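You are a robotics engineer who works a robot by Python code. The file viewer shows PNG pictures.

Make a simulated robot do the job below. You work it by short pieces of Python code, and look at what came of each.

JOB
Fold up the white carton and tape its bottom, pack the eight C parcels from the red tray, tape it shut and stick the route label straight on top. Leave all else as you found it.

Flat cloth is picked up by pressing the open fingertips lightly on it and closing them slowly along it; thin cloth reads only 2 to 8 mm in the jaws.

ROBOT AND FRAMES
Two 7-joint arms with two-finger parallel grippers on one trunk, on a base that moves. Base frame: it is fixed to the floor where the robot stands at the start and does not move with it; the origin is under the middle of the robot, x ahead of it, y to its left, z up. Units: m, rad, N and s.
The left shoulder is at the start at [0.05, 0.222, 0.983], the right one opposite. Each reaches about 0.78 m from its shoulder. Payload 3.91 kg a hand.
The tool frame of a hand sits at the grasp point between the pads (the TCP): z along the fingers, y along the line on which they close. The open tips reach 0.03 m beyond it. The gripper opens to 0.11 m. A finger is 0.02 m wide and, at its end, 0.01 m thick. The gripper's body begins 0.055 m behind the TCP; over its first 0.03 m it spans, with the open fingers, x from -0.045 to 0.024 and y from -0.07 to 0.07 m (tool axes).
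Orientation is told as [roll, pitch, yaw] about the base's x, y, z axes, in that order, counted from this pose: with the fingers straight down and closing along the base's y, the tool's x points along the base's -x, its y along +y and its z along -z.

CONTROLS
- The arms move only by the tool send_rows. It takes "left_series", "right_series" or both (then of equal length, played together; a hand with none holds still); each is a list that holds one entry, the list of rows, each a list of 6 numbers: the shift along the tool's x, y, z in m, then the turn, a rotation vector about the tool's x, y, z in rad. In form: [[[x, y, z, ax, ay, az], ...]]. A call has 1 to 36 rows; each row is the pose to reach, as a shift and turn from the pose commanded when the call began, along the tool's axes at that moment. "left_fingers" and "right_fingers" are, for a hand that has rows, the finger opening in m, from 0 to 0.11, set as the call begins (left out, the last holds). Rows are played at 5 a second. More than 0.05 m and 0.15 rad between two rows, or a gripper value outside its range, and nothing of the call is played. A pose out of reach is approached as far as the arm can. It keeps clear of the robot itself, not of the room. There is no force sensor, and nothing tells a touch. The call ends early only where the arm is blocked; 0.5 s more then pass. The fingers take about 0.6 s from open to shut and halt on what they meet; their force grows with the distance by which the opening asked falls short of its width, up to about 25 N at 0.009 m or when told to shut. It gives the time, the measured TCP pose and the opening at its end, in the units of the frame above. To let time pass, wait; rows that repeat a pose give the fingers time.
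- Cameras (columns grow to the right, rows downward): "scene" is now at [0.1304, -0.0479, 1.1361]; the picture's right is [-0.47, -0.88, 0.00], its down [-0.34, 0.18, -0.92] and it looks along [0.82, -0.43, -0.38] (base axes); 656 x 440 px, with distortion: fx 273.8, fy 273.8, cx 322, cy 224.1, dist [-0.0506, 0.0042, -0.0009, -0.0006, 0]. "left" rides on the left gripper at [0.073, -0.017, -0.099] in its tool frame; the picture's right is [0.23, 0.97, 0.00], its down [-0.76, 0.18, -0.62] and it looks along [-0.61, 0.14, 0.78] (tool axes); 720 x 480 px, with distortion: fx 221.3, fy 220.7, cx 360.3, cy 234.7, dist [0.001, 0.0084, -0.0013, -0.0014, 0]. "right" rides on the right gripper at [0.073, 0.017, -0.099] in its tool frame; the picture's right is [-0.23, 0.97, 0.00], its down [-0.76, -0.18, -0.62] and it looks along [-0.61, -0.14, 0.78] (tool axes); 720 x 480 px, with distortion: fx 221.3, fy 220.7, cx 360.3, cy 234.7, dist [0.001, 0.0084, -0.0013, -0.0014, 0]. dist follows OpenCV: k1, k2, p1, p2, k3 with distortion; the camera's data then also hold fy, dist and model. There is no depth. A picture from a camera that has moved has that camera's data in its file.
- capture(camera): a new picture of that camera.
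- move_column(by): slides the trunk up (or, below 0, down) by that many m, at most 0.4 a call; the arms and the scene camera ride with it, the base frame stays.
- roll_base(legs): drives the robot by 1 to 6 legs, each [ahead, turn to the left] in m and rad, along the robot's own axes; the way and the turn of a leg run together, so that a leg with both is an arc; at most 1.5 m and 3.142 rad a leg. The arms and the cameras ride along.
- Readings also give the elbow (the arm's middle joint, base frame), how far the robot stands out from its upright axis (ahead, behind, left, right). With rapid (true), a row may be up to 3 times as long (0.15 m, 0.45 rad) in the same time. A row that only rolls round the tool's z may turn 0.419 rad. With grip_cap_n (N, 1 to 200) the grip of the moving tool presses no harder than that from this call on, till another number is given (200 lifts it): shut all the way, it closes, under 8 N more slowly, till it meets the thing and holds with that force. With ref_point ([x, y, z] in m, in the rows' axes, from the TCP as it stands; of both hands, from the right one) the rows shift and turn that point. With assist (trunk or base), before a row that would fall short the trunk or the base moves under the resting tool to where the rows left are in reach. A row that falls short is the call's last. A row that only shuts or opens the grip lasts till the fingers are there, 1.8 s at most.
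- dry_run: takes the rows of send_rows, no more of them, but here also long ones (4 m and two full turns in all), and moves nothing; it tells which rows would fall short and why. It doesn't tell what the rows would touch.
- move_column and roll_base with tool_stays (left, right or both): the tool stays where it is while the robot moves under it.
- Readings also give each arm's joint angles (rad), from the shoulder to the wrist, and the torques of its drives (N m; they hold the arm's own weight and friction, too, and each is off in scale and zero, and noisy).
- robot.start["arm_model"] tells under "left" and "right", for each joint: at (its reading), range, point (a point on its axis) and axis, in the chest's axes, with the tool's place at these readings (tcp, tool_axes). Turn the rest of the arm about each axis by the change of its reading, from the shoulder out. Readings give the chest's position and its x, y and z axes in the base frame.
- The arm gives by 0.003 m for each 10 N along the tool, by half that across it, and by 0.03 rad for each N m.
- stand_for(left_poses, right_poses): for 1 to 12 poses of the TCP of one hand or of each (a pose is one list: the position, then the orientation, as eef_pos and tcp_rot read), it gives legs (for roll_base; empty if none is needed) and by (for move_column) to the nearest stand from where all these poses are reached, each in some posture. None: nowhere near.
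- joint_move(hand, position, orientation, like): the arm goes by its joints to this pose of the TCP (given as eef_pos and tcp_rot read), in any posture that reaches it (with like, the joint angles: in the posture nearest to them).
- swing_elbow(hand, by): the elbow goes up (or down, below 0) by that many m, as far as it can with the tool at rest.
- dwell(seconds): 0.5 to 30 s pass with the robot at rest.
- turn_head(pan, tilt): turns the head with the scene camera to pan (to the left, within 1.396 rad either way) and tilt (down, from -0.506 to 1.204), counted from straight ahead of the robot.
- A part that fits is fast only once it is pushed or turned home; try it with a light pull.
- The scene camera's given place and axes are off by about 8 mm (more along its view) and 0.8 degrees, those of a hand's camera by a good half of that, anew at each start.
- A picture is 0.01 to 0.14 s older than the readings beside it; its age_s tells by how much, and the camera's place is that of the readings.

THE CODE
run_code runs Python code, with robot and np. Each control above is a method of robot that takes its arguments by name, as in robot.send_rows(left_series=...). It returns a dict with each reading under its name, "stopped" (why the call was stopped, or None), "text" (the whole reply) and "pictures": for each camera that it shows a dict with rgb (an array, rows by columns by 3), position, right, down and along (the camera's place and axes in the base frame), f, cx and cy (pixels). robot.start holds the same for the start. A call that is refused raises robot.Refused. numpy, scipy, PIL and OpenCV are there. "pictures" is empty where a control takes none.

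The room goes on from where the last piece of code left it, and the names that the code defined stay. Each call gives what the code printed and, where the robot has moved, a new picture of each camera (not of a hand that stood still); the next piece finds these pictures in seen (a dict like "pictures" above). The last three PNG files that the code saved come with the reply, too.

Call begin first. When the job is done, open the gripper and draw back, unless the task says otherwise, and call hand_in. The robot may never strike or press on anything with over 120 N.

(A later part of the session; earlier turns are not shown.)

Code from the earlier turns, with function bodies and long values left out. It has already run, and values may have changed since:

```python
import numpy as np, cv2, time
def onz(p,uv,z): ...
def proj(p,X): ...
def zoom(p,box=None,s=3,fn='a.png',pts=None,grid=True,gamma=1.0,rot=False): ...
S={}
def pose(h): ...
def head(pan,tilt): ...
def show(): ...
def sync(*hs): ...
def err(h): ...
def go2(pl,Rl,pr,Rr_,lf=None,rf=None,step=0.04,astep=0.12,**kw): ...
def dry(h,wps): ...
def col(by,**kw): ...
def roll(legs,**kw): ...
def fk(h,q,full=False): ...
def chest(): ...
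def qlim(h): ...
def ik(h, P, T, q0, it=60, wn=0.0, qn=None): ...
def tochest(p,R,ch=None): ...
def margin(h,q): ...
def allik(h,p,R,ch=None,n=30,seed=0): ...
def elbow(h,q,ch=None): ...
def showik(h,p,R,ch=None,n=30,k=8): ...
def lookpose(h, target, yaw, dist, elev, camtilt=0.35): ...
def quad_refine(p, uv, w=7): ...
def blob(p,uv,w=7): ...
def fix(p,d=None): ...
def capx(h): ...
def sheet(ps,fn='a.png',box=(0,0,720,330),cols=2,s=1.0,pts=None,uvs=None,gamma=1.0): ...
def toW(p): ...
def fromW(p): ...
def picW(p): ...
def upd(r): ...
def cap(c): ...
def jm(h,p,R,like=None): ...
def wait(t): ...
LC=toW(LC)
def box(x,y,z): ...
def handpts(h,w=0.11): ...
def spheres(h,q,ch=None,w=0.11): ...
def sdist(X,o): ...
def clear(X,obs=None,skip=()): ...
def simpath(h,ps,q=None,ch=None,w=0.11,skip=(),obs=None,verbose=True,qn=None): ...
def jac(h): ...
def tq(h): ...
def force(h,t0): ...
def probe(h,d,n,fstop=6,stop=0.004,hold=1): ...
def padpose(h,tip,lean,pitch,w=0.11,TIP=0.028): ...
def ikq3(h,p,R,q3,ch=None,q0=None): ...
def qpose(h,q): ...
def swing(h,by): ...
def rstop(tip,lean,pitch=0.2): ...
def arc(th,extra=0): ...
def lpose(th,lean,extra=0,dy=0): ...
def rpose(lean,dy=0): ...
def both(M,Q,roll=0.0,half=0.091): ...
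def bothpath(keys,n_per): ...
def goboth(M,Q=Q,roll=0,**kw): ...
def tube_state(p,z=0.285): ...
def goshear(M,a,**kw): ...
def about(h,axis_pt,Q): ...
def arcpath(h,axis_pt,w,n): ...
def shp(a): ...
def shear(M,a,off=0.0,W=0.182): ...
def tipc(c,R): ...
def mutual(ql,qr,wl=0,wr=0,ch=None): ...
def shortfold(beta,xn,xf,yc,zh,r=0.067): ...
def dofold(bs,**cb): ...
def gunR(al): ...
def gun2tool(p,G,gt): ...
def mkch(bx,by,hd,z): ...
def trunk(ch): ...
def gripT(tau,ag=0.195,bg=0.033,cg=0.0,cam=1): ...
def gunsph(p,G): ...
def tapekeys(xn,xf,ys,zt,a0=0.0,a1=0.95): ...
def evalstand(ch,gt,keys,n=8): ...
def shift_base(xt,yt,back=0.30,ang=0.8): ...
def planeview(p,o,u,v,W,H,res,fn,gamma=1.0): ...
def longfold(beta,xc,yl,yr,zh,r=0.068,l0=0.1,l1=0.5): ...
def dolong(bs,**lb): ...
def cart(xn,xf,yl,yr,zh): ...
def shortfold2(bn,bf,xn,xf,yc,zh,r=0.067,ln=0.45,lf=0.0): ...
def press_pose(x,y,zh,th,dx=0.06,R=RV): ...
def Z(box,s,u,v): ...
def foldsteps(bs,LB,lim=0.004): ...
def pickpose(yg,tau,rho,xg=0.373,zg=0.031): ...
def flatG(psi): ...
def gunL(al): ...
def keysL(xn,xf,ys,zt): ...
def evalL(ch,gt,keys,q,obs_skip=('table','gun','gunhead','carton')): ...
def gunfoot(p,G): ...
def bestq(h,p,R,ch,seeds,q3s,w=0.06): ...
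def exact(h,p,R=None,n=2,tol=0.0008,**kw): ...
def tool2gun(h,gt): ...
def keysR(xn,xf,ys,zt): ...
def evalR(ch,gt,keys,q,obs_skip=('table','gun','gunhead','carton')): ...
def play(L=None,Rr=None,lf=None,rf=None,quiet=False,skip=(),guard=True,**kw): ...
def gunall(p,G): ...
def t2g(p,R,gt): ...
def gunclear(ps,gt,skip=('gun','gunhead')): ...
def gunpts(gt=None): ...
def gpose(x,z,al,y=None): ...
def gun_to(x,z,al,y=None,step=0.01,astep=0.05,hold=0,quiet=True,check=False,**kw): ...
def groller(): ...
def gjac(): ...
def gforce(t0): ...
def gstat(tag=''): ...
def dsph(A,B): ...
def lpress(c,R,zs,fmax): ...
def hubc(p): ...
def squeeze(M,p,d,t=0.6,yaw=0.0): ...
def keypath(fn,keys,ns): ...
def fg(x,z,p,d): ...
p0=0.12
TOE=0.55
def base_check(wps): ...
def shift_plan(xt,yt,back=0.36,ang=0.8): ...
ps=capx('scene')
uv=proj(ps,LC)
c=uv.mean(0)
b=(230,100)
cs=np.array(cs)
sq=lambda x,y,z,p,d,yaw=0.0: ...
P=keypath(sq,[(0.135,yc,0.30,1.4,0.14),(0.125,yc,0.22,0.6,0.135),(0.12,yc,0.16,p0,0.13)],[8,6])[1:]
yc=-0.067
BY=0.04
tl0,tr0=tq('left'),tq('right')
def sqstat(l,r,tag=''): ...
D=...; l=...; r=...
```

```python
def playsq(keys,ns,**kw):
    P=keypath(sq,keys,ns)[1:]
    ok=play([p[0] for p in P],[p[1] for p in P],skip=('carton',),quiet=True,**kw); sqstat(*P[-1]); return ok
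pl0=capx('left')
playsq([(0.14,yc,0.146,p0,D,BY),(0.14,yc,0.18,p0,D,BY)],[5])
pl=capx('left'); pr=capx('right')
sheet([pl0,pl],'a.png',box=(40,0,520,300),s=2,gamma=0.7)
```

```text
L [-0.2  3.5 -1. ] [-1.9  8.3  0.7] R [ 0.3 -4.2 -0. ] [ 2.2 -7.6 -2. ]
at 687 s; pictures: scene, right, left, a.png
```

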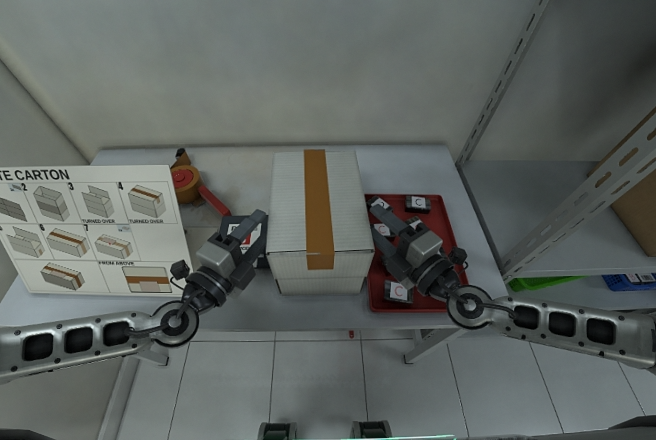

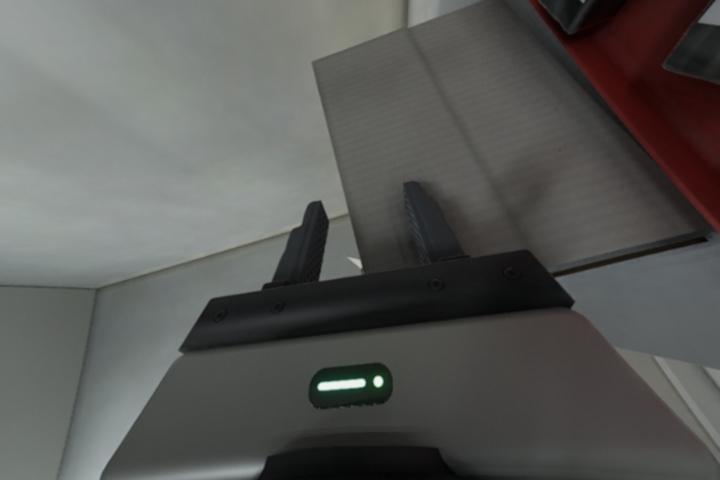

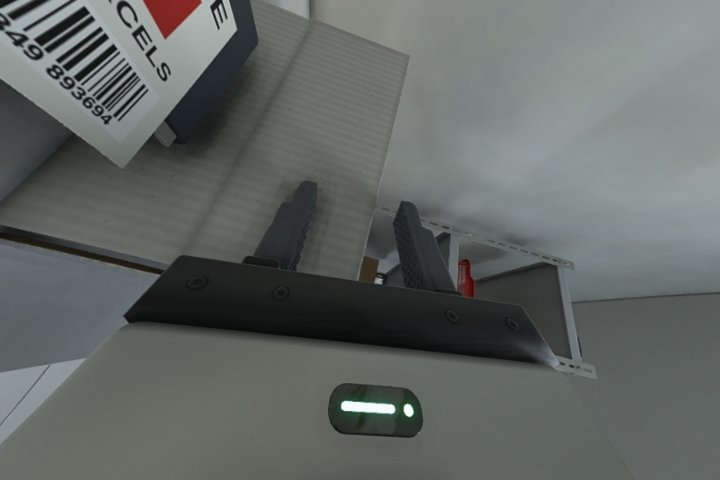

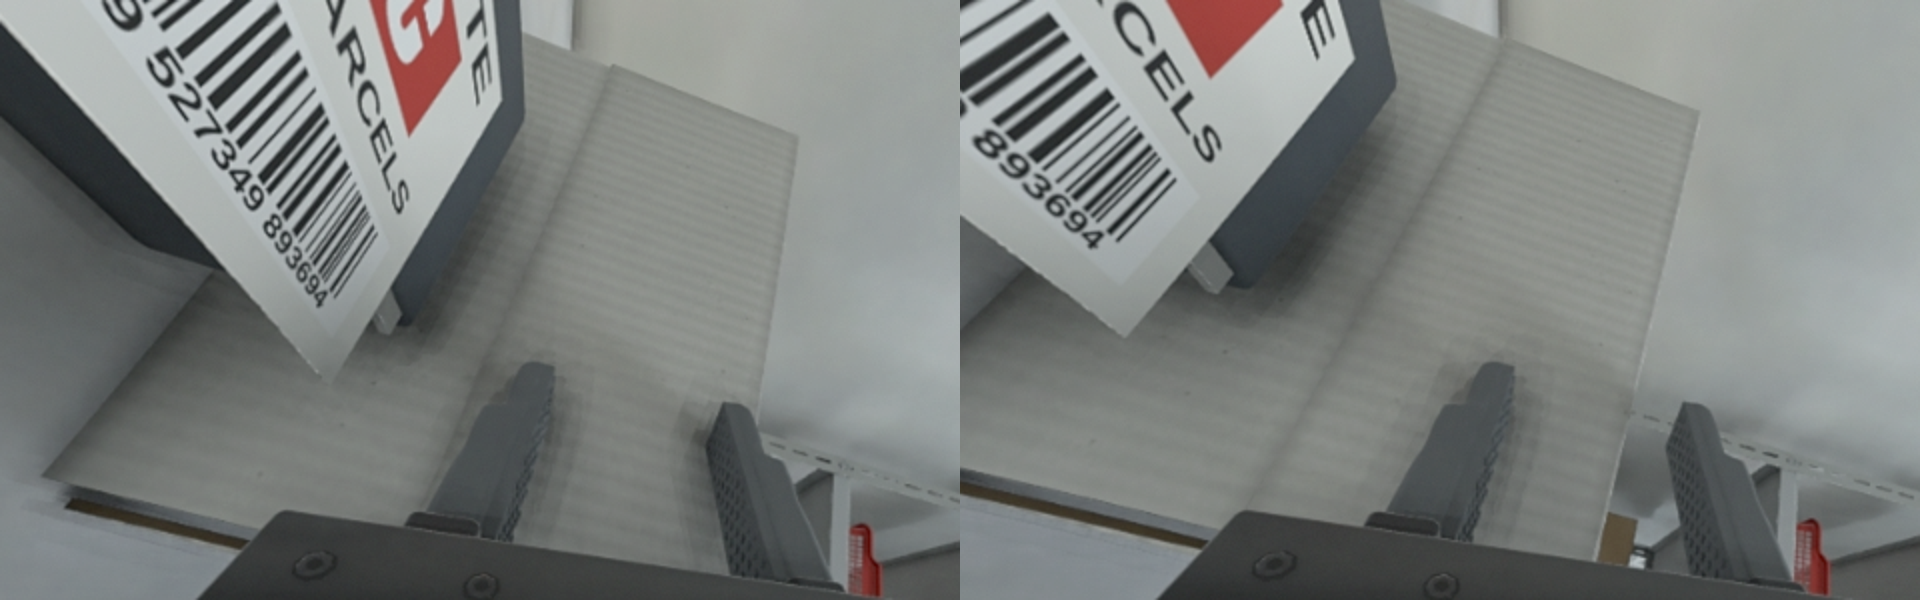

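```python
for z in (0.176,0.172,0.166,0.158,0.146):
    playsq([(0.14,yc,z+0.001,p0,D,BY),(0.14,yc,z,p0,D,BY)],[1])
ps=capx('scene'); pl=capx('left'); pr=capx('right')
zoom(ps,(170,180,470,340),5,'a.png',gamma=0.7)
zoom(pl,(240,140,480,290),6,'b.png',gamma=0.7)
```

```text
L [ 0.6  3.7 -1.4] [-1.4  8.7  2.1] R [-0.  -3.5  1.4] [ 2.7 -8.7 -0.4]
 L [0.5 3.3 0.3] [-2.4 10.4  2.6] R [ 1.7 -3.9  0.2] [ 2.1 -9.4 -0.3]
 L [-0.8  3.7 -0.5] [-3.7 10.   3.4] R [-0.2 -4.  -0.7] [ 1.7 -7.8 -0. ]
 L [-0.   4.6  4.7] [-1.2 10.3  9.3] R [ 0.8 -4.6  4.2] [ 3.  -7.8  6.7]
 L [ 0.4  3.5 -0.3] [-2.3 10.3  2.4] R [ 0.4 -4.9  0.6] [ 4.7 -6.1 -2.6]
at 690 s; pictures: scene, right, left, a.png, b.png
```

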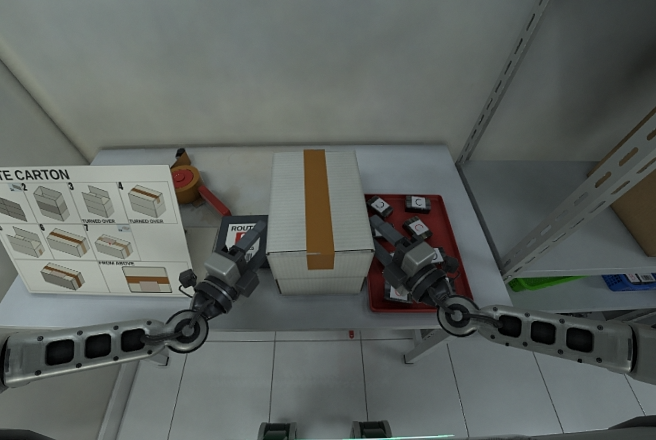

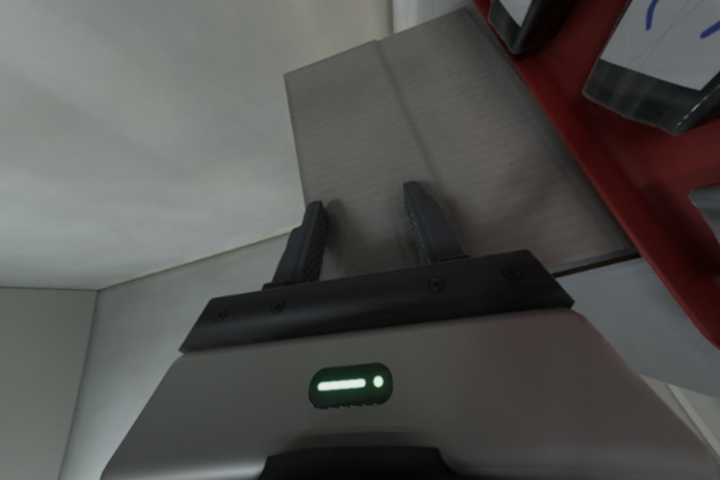

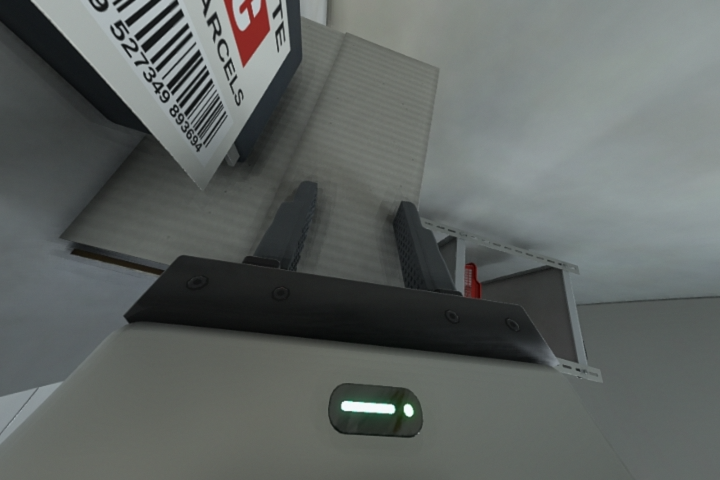

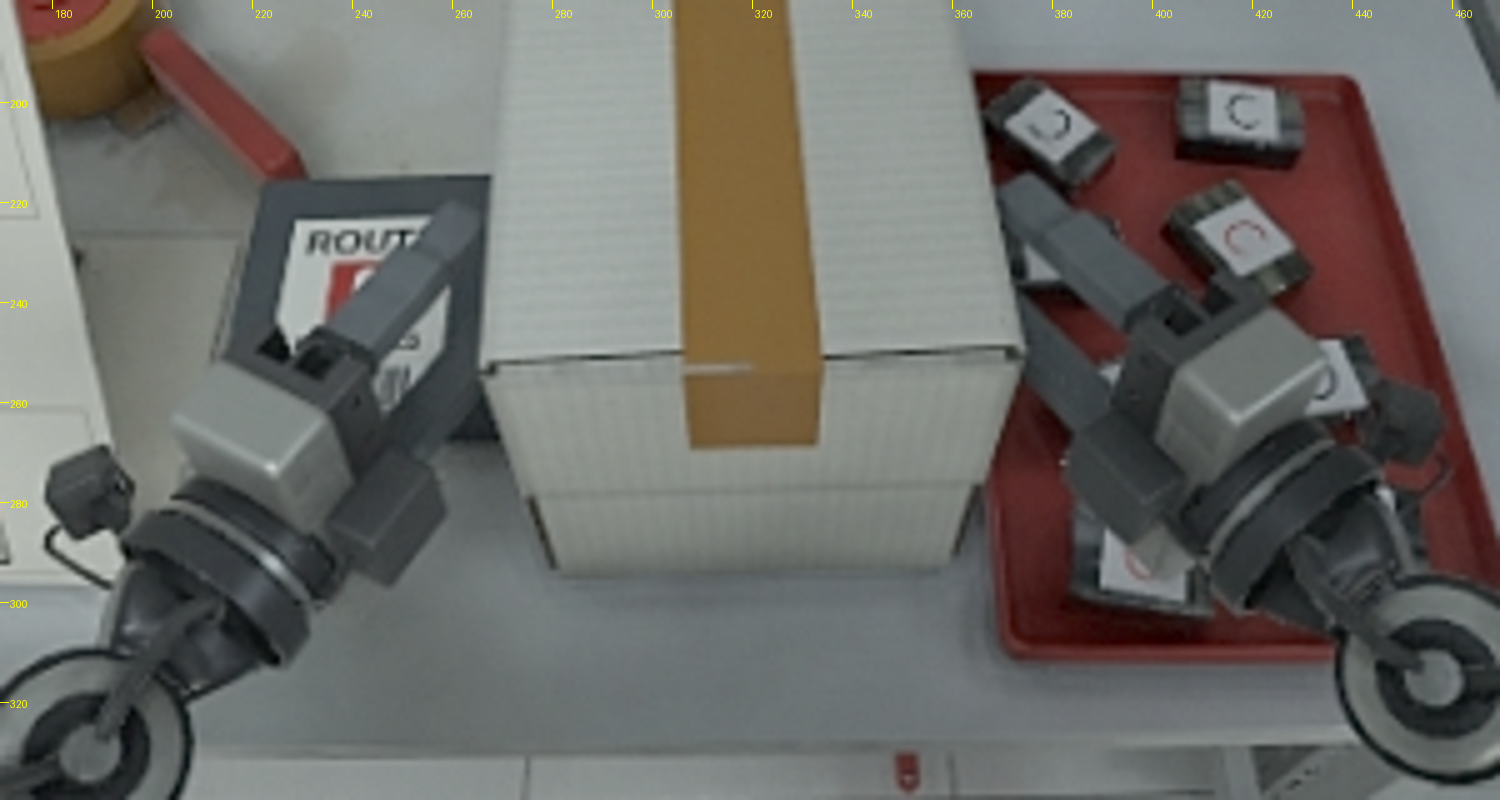

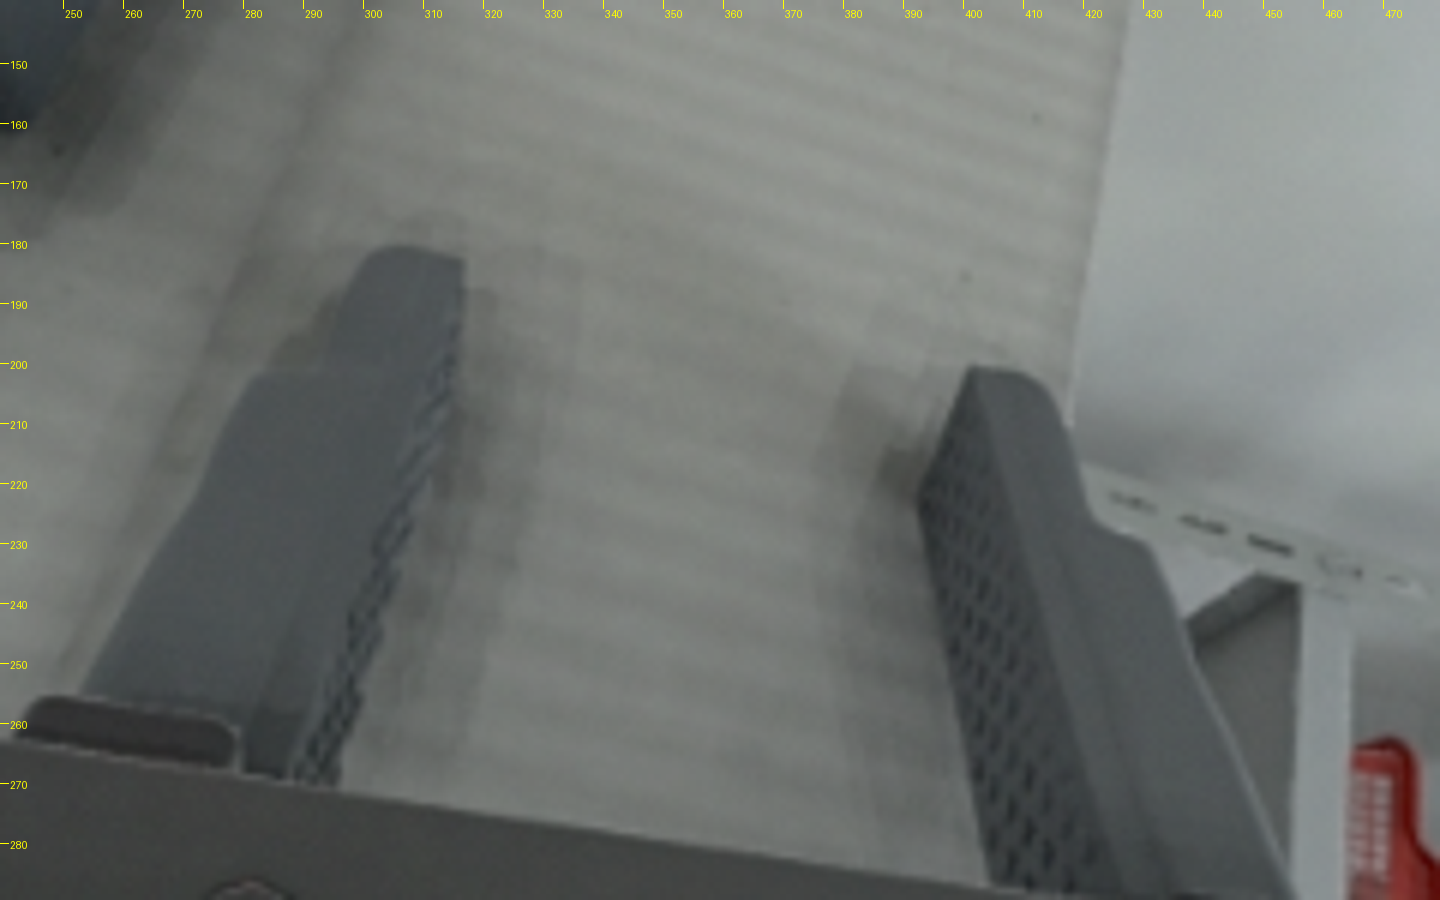

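```python
import time, inspect
show()
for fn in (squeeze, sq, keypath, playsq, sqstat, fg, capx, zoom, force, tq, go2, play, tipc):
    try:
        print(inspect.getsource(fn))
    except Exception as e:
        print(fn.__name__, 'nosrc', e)
```

```text
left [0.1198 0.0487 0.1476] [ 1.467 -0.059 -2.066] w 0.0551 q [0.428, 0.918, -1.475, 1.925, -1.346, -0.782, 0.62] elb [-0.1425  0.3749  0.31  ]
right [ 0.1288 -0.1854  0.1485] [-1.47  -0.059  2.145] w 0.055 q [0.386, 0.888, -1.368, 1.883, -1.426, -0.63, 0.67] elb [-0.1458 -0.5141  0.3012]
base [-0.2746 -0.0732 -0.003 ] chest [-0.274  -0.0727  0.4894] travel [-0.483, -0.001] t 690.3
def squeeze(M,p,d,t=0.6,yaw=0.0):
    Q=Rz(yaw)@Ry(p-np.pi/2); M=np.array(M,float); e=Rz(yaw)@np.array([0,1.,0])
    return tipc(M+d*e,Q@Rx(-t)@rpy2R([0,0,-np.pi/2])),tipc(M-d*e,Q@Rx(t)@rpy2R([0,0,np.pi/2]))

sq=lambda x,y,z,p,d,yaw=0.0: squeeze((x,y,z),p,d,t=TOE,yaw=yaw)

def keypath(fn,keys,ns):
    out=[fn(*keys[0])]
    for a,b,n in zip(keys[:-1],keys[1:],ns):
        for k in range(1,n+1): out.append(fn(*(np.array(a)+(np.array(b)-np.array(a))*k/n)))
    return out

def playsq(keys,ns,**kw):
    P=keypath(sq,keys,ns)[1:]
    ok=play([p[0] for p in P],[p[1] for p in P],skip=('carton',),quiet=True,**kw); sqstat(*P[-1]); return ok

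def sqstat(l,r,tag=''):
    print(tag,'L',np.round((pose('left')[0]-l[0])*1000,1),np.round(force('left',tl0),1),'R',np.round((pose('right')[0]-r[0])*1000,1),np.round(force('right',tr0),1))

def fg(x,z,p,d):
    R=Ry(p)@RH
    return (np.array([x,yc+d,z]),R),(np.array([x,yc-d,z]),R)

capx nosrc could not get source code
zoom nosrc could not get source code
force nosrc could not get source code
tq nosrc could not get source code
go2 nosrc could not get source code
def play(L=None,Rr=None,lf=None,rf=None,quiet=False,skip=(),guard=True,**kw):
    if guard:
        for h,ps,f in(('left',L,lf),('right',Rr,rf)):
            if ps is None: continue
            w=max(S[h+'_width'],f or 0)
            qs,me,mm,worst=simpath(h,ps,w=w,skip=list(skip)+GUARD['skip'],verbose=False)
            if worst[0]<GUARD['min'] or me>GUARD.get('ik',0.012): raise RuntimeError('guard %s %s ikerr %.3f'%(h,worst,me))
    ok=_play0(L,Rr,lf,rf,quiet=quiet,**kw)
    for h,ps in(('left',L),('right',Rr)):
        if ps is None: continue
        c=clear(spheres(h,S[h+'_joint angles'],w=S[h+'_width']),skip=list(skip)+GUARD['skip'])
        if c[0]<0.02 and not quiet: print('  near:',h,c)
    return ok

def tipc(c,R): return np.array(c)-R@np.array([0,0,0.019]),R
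at 690 s; pictures: none, as the robot has not moved
```

```python
import os
ps=capx('scene'); pl_=capx('left'); pr_=capx('right')
zoom(ps,(0,0,656,440),2,'a.png',grid=False)
zoom(pl_,(0,0,720,480),1.8,'b.png',grid=False)
zoom(pr_,(0,0,720,480),1.8,'c.png',grid=False)
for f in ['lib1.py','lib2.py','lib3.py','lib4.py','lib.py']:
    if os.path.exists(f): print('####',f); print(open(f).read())
print(sorted(os.listdir('.')))
```

```text
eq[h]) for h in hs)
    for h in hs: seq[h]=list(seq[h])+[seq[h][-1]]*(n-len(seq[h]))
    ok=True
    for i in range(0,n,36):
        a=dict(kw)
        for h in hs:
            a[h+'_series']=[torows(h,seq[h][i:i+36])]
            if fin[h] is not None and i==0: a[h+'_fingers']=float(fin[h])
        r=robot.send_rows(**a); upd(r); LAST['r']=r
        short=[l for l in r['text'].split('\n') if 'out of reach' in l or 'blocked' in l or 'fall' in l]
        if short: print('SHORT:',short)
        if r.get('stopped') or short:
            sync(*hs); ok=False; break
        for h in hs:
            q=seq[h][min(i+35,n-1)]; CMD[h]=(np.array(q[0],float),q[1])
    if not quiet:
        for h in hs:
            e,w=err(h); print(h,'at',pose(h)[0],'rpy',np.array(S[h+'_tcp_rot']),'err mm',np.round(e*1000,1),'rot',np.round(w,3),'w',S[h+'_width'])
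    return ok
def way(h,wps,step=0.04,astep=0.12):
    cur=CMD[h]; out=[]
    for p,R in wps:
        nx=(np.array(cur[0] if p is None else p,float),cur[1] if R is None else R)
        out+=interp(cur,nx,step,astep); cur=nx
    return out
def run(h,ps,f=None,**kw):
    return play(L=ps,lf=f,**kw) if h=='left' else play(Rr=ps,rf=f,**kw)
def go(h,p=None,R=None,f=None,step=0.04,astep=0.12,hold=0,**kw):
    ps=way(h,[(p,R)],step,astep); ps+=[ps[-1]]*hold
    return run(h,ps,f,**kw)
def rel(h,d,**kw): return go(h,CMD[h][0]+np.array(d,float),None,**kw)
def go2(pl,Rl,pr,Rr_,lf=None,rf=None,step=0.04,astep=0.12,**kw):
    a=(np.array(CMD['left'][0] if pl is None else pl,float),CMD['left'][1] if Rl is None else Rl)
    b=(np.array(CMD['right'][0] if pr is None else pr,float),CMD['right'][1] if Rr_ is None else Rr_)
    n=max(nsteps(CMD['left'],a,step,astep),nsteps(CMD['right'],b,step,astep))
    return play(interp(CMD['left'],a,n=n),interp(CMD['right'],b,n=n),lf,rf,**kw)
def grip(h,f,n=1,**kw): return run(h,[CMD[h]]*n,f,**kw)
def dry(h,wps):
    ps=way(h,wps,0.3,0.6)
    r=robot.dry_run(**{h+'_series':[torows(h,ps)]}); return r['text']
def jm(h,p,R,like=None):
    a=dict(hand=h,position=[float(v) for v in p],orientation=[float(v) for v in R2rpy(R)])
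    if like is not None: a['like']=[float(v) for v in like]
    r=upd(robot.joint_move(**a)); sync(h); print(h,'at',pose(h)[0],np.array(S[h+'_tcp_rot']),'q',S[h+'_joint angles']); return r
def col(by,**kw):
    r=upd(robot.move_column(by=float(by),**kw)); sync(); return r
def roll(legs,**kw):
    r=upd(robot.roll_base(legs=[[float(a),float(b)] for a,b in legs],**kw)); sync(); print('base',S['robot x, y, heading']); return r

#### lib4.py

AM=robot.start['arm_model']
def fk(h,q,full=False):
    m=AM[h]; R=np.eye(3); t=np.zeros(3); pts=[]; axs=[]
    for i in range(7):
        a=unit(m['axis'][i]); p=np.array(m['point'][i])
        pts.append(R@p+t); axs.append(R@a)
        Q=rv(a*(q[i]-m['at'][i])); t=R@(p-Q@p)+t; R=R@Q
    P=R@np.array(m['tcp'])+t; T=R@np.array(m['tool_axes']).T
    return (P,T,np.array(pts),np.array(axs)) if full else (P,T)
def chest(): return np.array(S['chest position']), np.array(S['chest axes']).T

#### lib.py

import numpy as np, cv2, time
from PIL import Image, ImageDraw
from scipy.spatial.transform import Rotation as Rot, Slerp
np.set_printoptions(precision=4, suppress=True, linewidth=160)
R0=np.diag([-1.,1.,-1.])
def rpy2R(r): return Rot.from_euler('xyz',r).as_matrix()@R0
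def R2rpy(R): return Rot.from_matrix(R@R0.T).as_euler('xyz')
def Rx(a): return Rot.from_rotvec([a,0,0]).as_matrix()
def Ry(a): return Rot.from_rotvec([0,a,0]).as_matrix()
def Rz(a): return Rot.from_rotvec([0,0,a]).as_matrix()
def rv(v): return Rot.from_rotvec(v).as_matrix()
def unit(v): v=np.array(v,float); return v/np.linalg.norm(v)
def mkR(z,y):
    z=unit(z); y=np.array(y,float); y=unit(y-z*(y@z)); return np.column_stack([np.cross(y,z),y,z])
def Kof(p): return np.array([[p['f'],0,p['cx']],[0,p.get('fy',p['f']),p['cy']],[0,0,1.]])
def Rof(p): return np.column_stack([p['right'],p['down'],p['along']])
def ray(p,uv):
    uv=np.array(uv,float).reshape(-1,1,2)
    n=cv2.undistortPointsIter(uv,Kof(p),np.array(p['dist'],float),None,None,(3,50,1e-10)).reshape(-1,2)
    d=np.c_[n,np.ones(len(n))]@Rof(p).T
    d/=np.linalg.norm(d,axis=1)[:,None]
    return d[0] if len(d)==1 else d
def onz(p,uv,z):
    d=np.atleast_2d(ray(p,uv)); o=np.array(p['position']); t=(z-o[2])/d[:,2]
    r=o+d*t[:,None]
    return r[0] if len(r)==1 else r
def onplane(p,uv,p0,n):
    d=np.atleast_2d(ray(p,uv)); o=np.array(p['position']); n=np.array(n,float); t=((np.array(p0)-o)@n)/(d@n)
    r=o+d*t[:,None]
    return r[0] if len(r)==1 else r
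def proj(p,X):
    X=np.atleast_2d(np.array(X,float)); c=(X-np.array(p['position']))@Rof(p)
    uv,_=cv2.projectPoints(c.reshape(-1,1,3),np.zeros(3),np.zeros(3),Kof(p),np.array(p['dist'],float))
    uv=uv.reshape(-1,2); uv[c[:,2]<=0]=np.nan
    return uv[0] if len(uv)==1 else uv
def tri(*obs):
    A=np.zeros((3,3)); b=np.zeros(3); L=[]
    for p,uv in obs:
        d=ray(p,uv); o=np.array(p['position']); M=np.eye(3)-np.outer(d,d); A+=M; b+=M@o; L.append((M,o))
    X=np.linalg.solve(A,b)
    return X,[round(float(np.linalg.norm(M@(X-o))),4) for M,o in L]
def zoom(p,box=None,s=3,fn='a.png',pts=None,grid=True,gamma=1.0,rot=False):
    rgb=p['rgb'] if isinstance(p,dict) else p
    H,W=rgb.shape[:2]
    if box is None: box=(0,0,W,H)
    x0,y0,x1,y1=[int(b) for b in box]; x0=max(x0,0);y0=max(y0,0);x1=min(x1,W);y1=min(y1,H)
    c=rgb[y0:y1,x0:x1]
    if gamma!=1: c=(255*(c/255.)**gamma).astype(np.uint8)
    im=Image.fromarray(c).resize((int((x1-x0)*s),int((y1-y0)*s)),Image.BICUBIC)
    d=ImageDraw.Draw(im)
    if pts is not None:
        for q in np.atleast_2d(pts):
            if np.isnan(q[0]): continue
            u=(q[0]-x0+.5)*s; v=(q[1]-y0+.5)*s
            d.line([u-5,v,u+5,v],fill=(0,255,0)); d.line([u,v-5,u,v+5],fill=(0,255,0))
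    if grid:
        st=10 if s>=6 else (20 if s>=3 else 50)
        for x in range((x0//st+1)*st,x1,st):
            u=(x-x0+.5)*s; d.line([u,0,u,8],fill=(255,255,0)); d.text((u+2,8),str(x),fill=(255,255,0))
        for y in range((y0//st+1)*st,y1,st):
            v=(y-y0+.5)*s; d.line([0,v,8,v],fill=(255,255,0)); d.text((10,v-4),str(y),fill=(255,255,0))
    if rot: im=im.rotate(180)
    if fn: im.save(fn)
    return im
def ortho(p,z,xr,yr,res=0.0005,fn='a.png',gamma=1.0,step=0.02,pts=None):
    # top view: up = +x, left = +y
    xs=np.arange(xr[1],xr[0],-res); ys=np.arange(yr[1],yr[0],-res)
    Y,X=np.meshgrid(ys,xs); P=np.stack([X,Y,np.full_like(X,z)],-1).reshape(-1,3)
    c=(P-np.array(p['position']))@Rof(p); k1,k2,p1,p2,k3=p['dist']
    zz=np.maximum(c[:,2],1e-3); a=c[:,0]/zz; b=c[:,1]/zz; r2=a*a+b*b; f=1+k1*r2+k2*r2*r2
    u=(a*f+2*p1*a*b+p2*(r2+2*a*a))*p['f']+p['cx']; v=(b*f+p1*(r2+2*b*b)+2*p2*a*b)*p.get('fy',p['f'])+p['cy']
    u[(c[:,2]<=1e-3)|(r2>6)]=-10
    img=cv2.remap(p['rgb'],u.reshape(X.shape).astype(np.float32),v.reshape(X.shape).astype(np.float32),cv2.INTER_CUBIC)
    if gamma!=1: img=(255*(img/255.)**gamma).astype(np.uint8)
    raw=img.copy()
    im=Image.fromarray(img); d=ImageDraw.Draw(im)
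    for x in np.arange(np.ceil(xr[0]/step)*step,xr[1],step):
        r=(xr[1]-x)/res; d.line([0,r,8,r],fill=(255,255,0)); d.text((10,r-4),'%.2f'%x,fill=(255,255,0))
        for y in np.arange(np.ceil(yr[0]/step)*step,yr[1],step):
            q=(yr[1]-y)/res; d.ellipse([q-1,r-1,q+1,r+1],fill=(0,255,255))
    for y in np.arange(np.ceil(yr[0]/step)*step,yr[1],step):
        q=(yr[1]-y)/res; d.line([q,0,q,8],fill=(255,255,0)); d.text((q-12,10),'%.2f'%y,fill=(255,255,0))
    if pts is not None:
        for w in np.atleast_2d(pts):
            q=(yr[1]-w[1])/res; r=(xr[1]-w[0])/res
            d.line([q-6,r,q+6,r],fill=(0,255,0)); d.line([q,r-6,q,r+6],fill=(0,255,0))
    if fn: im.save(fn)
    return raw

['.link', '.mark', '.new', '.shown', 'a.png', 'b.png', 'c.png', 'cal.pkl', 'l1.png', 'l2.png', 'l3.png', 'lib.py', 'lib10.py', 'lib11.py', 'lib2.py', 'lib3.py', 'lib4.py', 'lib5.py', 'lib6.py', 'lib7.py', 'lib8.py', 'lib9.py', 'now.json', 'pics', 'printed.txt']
at 690 s; pictures: a.png, b.png, c.png
```

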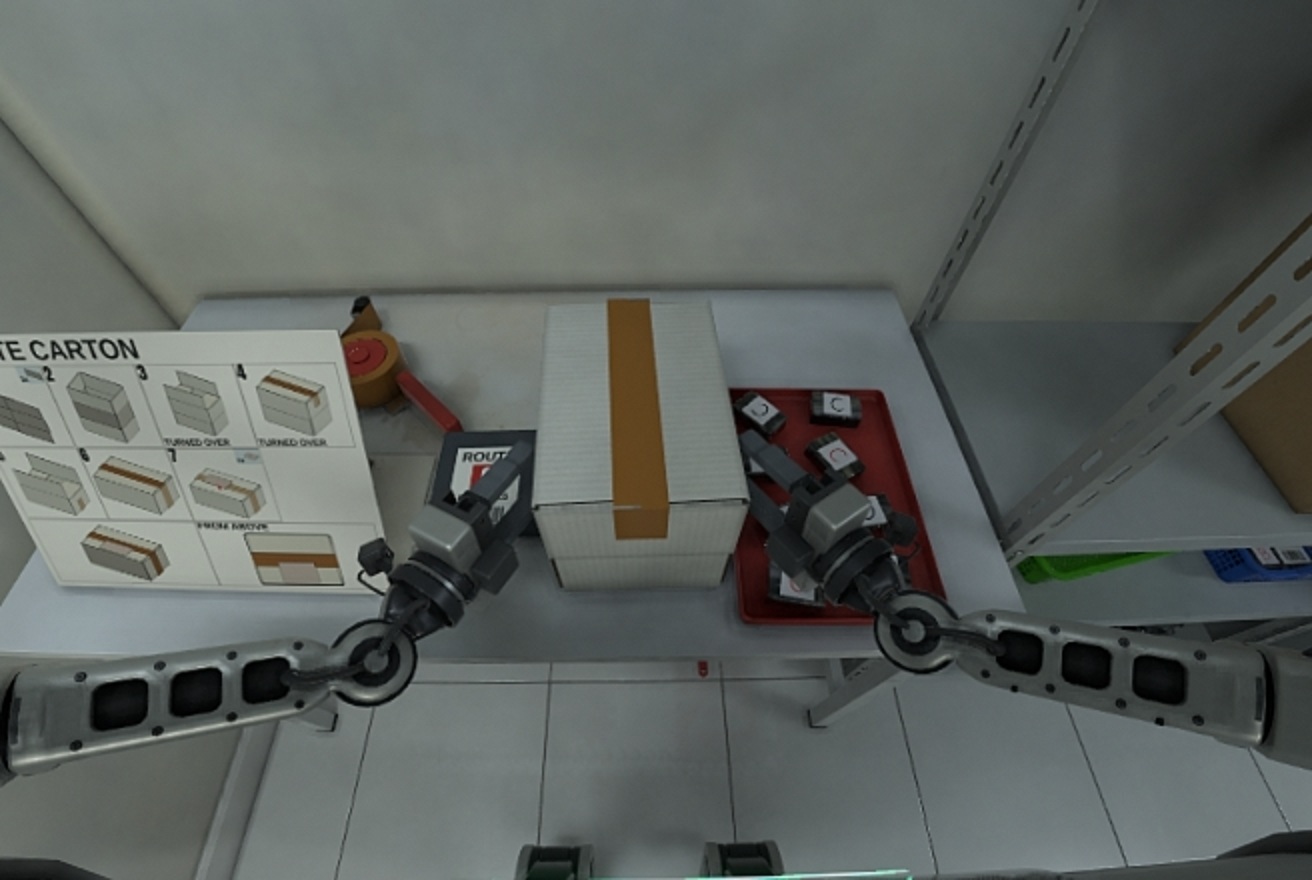

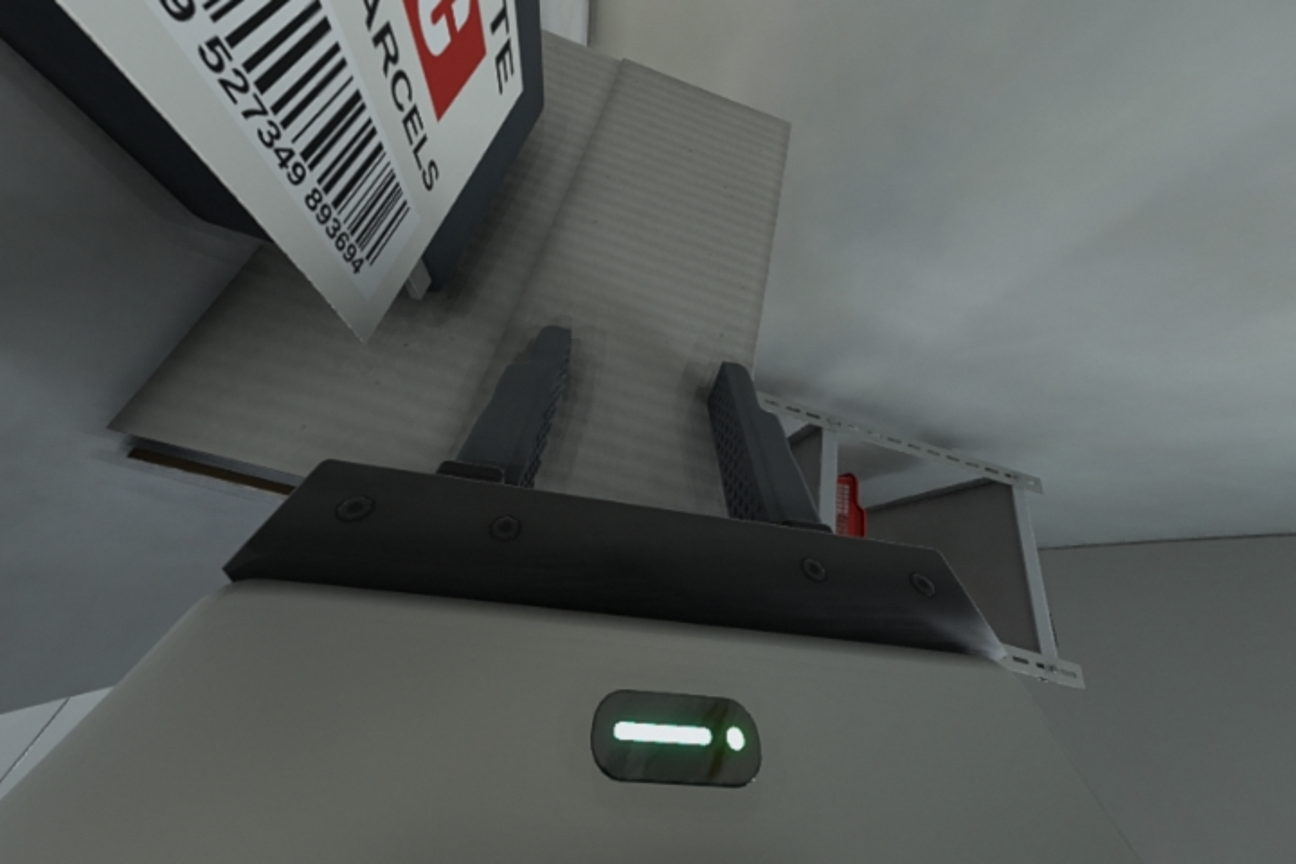

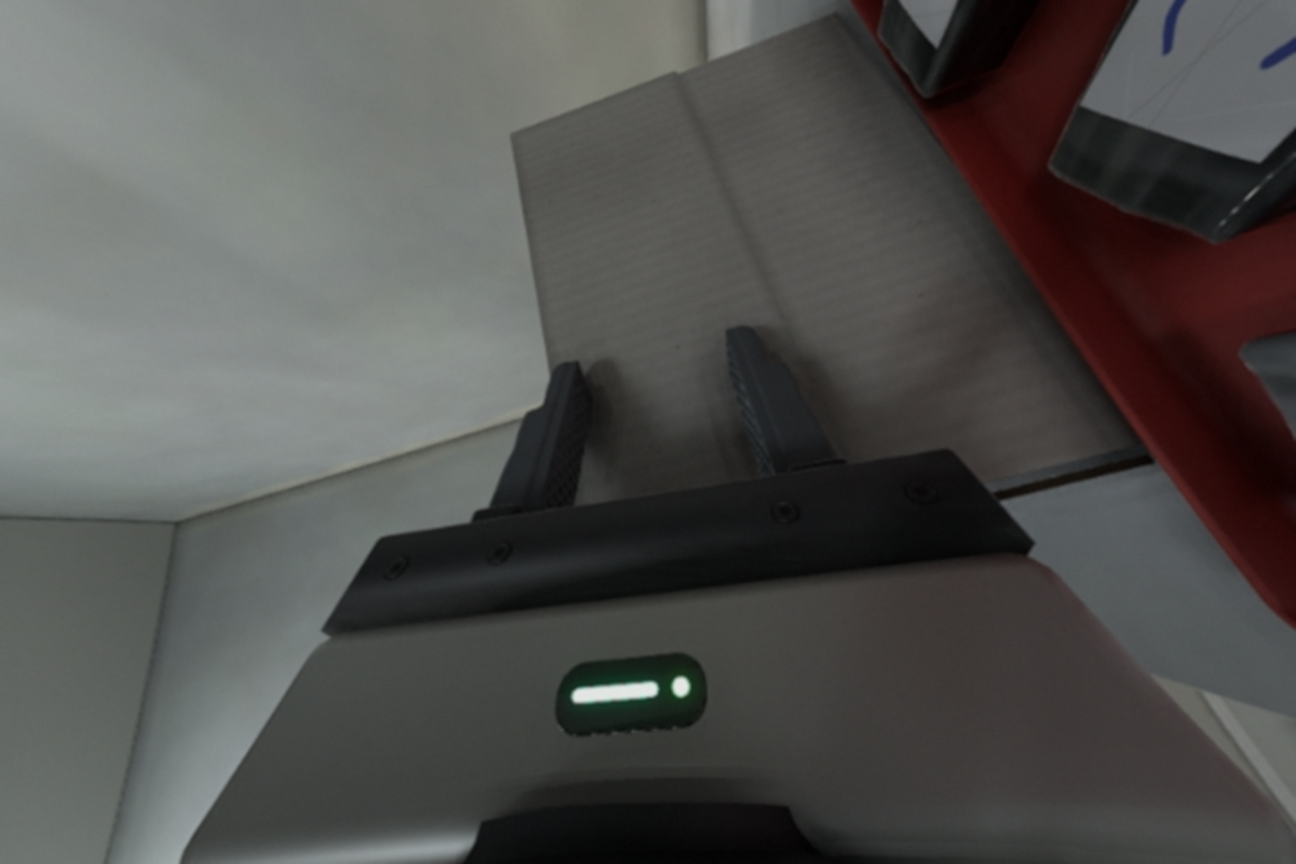

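```python
sqstat(*sq(0.14,yc,0.146,p0,0.103,BY))
for h in('left','right'):
    p,R=pose(h); w=S[h+'_width']
    print(h,'err',err(h))
    for s in(-1,1):
        print('  tip',np.round(p+R@np.array([-0.01,s*(w/2+0.002),0.03]),4))
pts=[pose(h)[0]+pose(h)[1]@np.array([xx,s*(0.055/2+0.002),0.03]) for h in('left','right') for s in(-1,1) for xx in(-0.01,0.01)]
zoom(ps,(225,190,420,310),6,'a.png',pts=proj(ps,pts),gamma=0.7)
zoom(pl_,(250,150,470,300),6,'b.png',gamma=0.7)
zoom(pr_,(250,150,470,300),6,'c.png',gamma=0.7)
```

```text
L [ 0.4  3.5 -0.3] [-2.3 10.3  2.4] R [ 0.4 -4.9  0.6] [ 4.7 -6.1 -2.6]
left err (array([ 0.0004,  0.0035, -0.0003]), array([ 0.0038, -0.0005,  0.0115]))
  tip [0.1377 0.0255 0.1157]
  tip [0.1447 0.0256 0.1744]
right err (array([ 0.0004, -0.0049,  0.0006]), array([-0.0021, -0.0034, -0.0127]))
  tip [ 0.1518 -0.1605  0.1754]
  tip [ 0.1449 -0.1608  0.1168]
at 690 s; pictures: a.png, b.png, c.png
```

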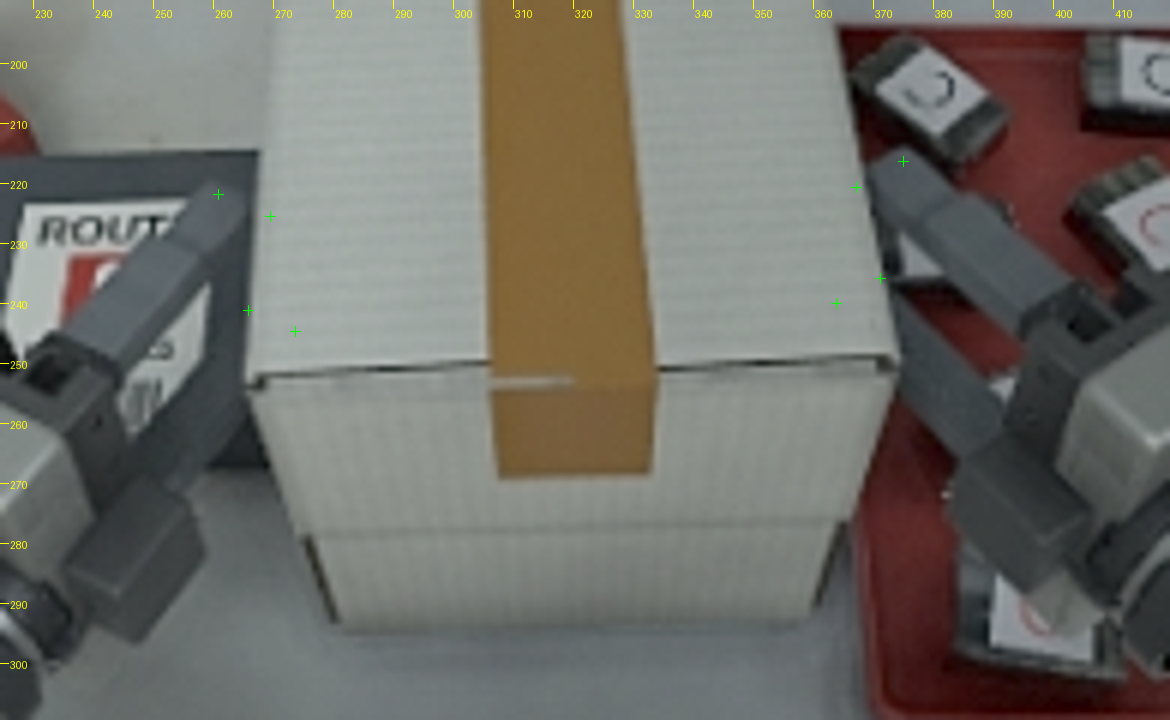

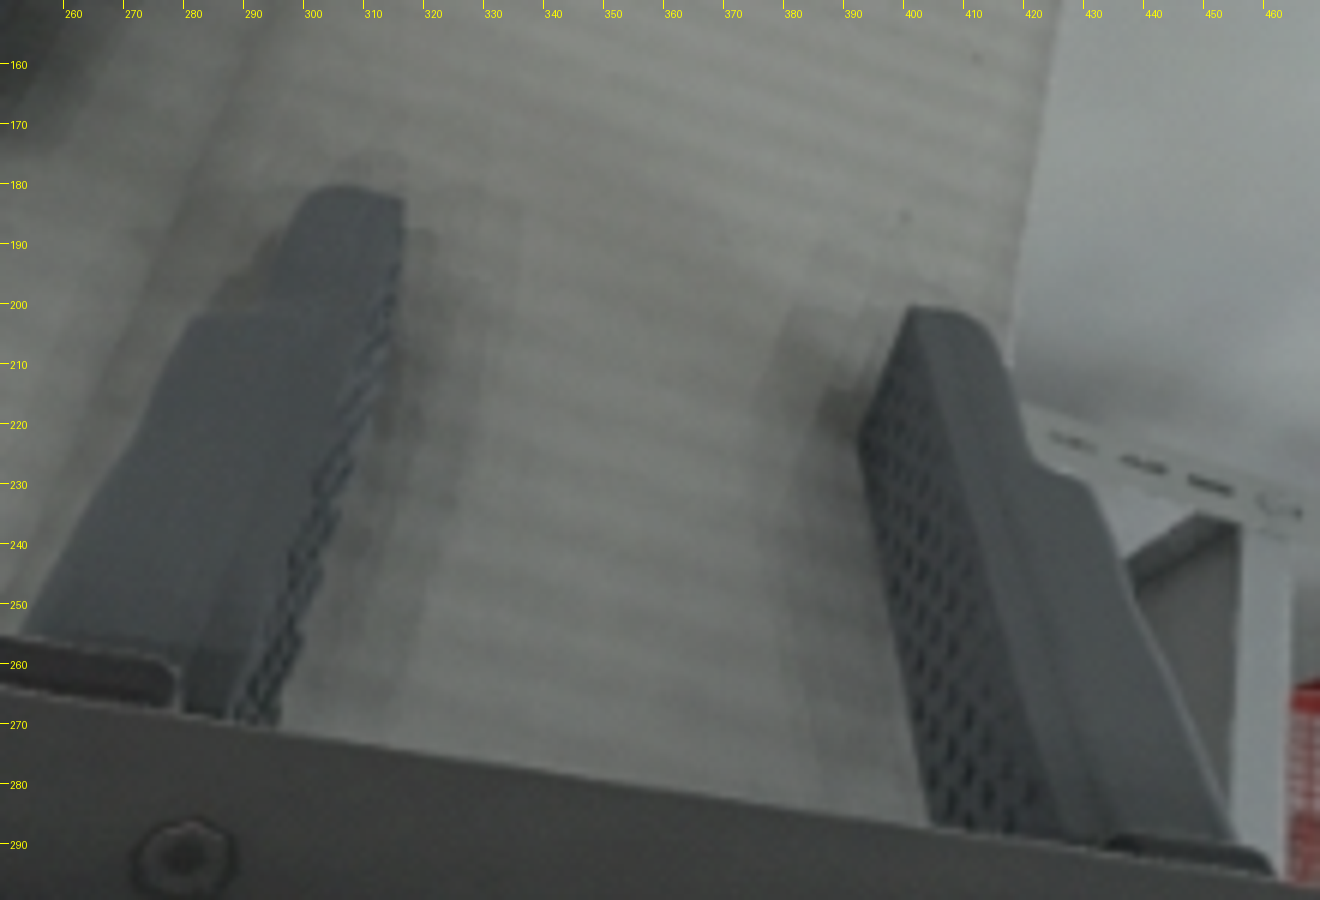

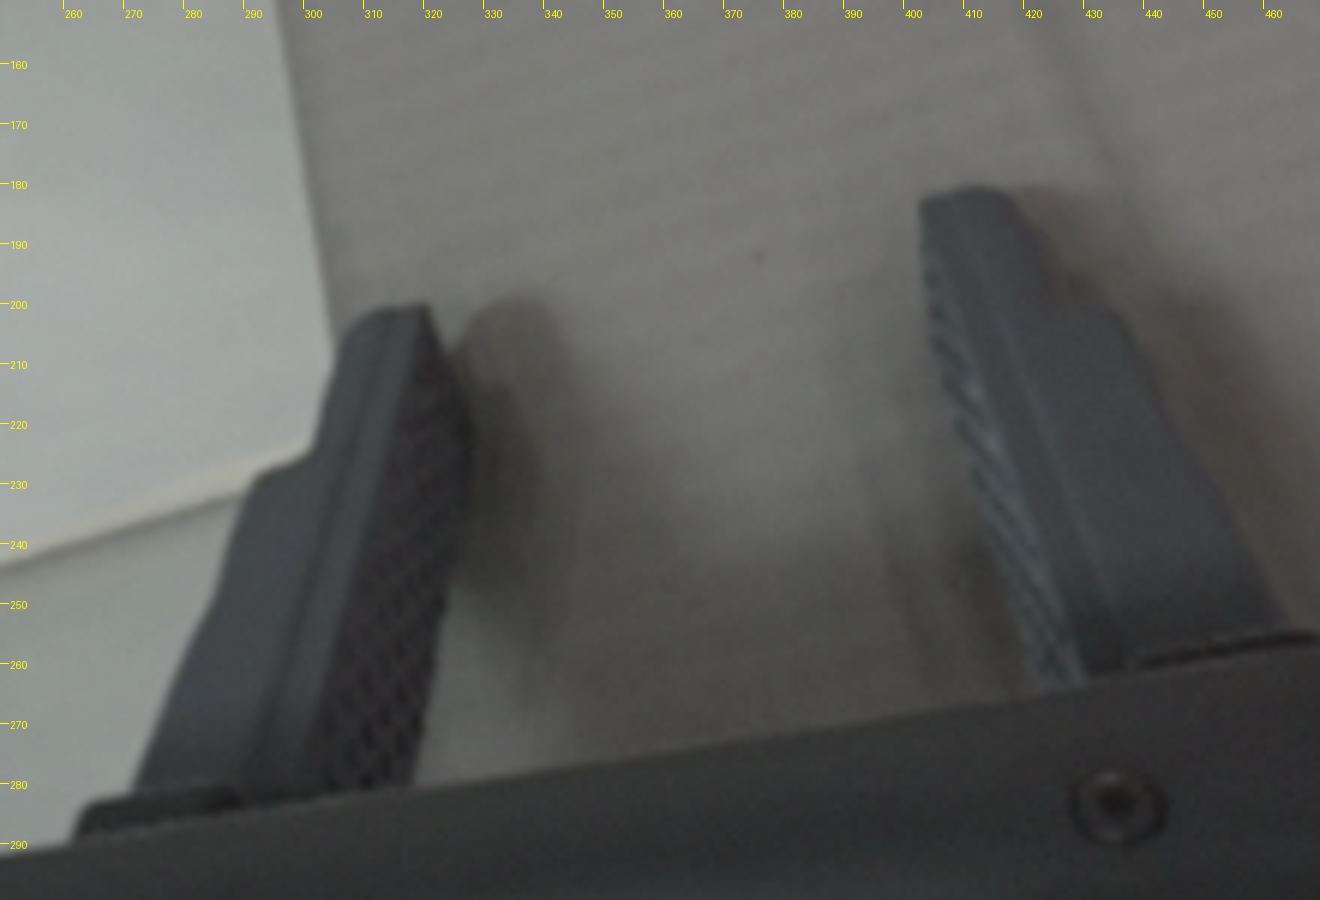

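```python
ps0=ps
playsq([(0.14,yc,0.146,p0,0.103,BY),(0.15,yc+0.0004,0.146,p0,0.103,BY)],[5])
ps=capx('scene'); pl2=capx('left'); pr2=capx('right')
sheet([ps0,ps],'a.png',box=(225,130,420,310),s=3.4,gamma=0.7)
sheet([pl_,pl2,pr_,pr2],'b.png',box=(30,0,680,330),s=1.0,gamma=0.7)
```

```text
L [-0.8  3.  -0.8] [-3.2  9.1  2.3] R [ 1.8 -4.5  0.1] [ 0.5 -8.8 -0.3]
at 692 s; pictures: scene, right, left, a.png, b.png
```

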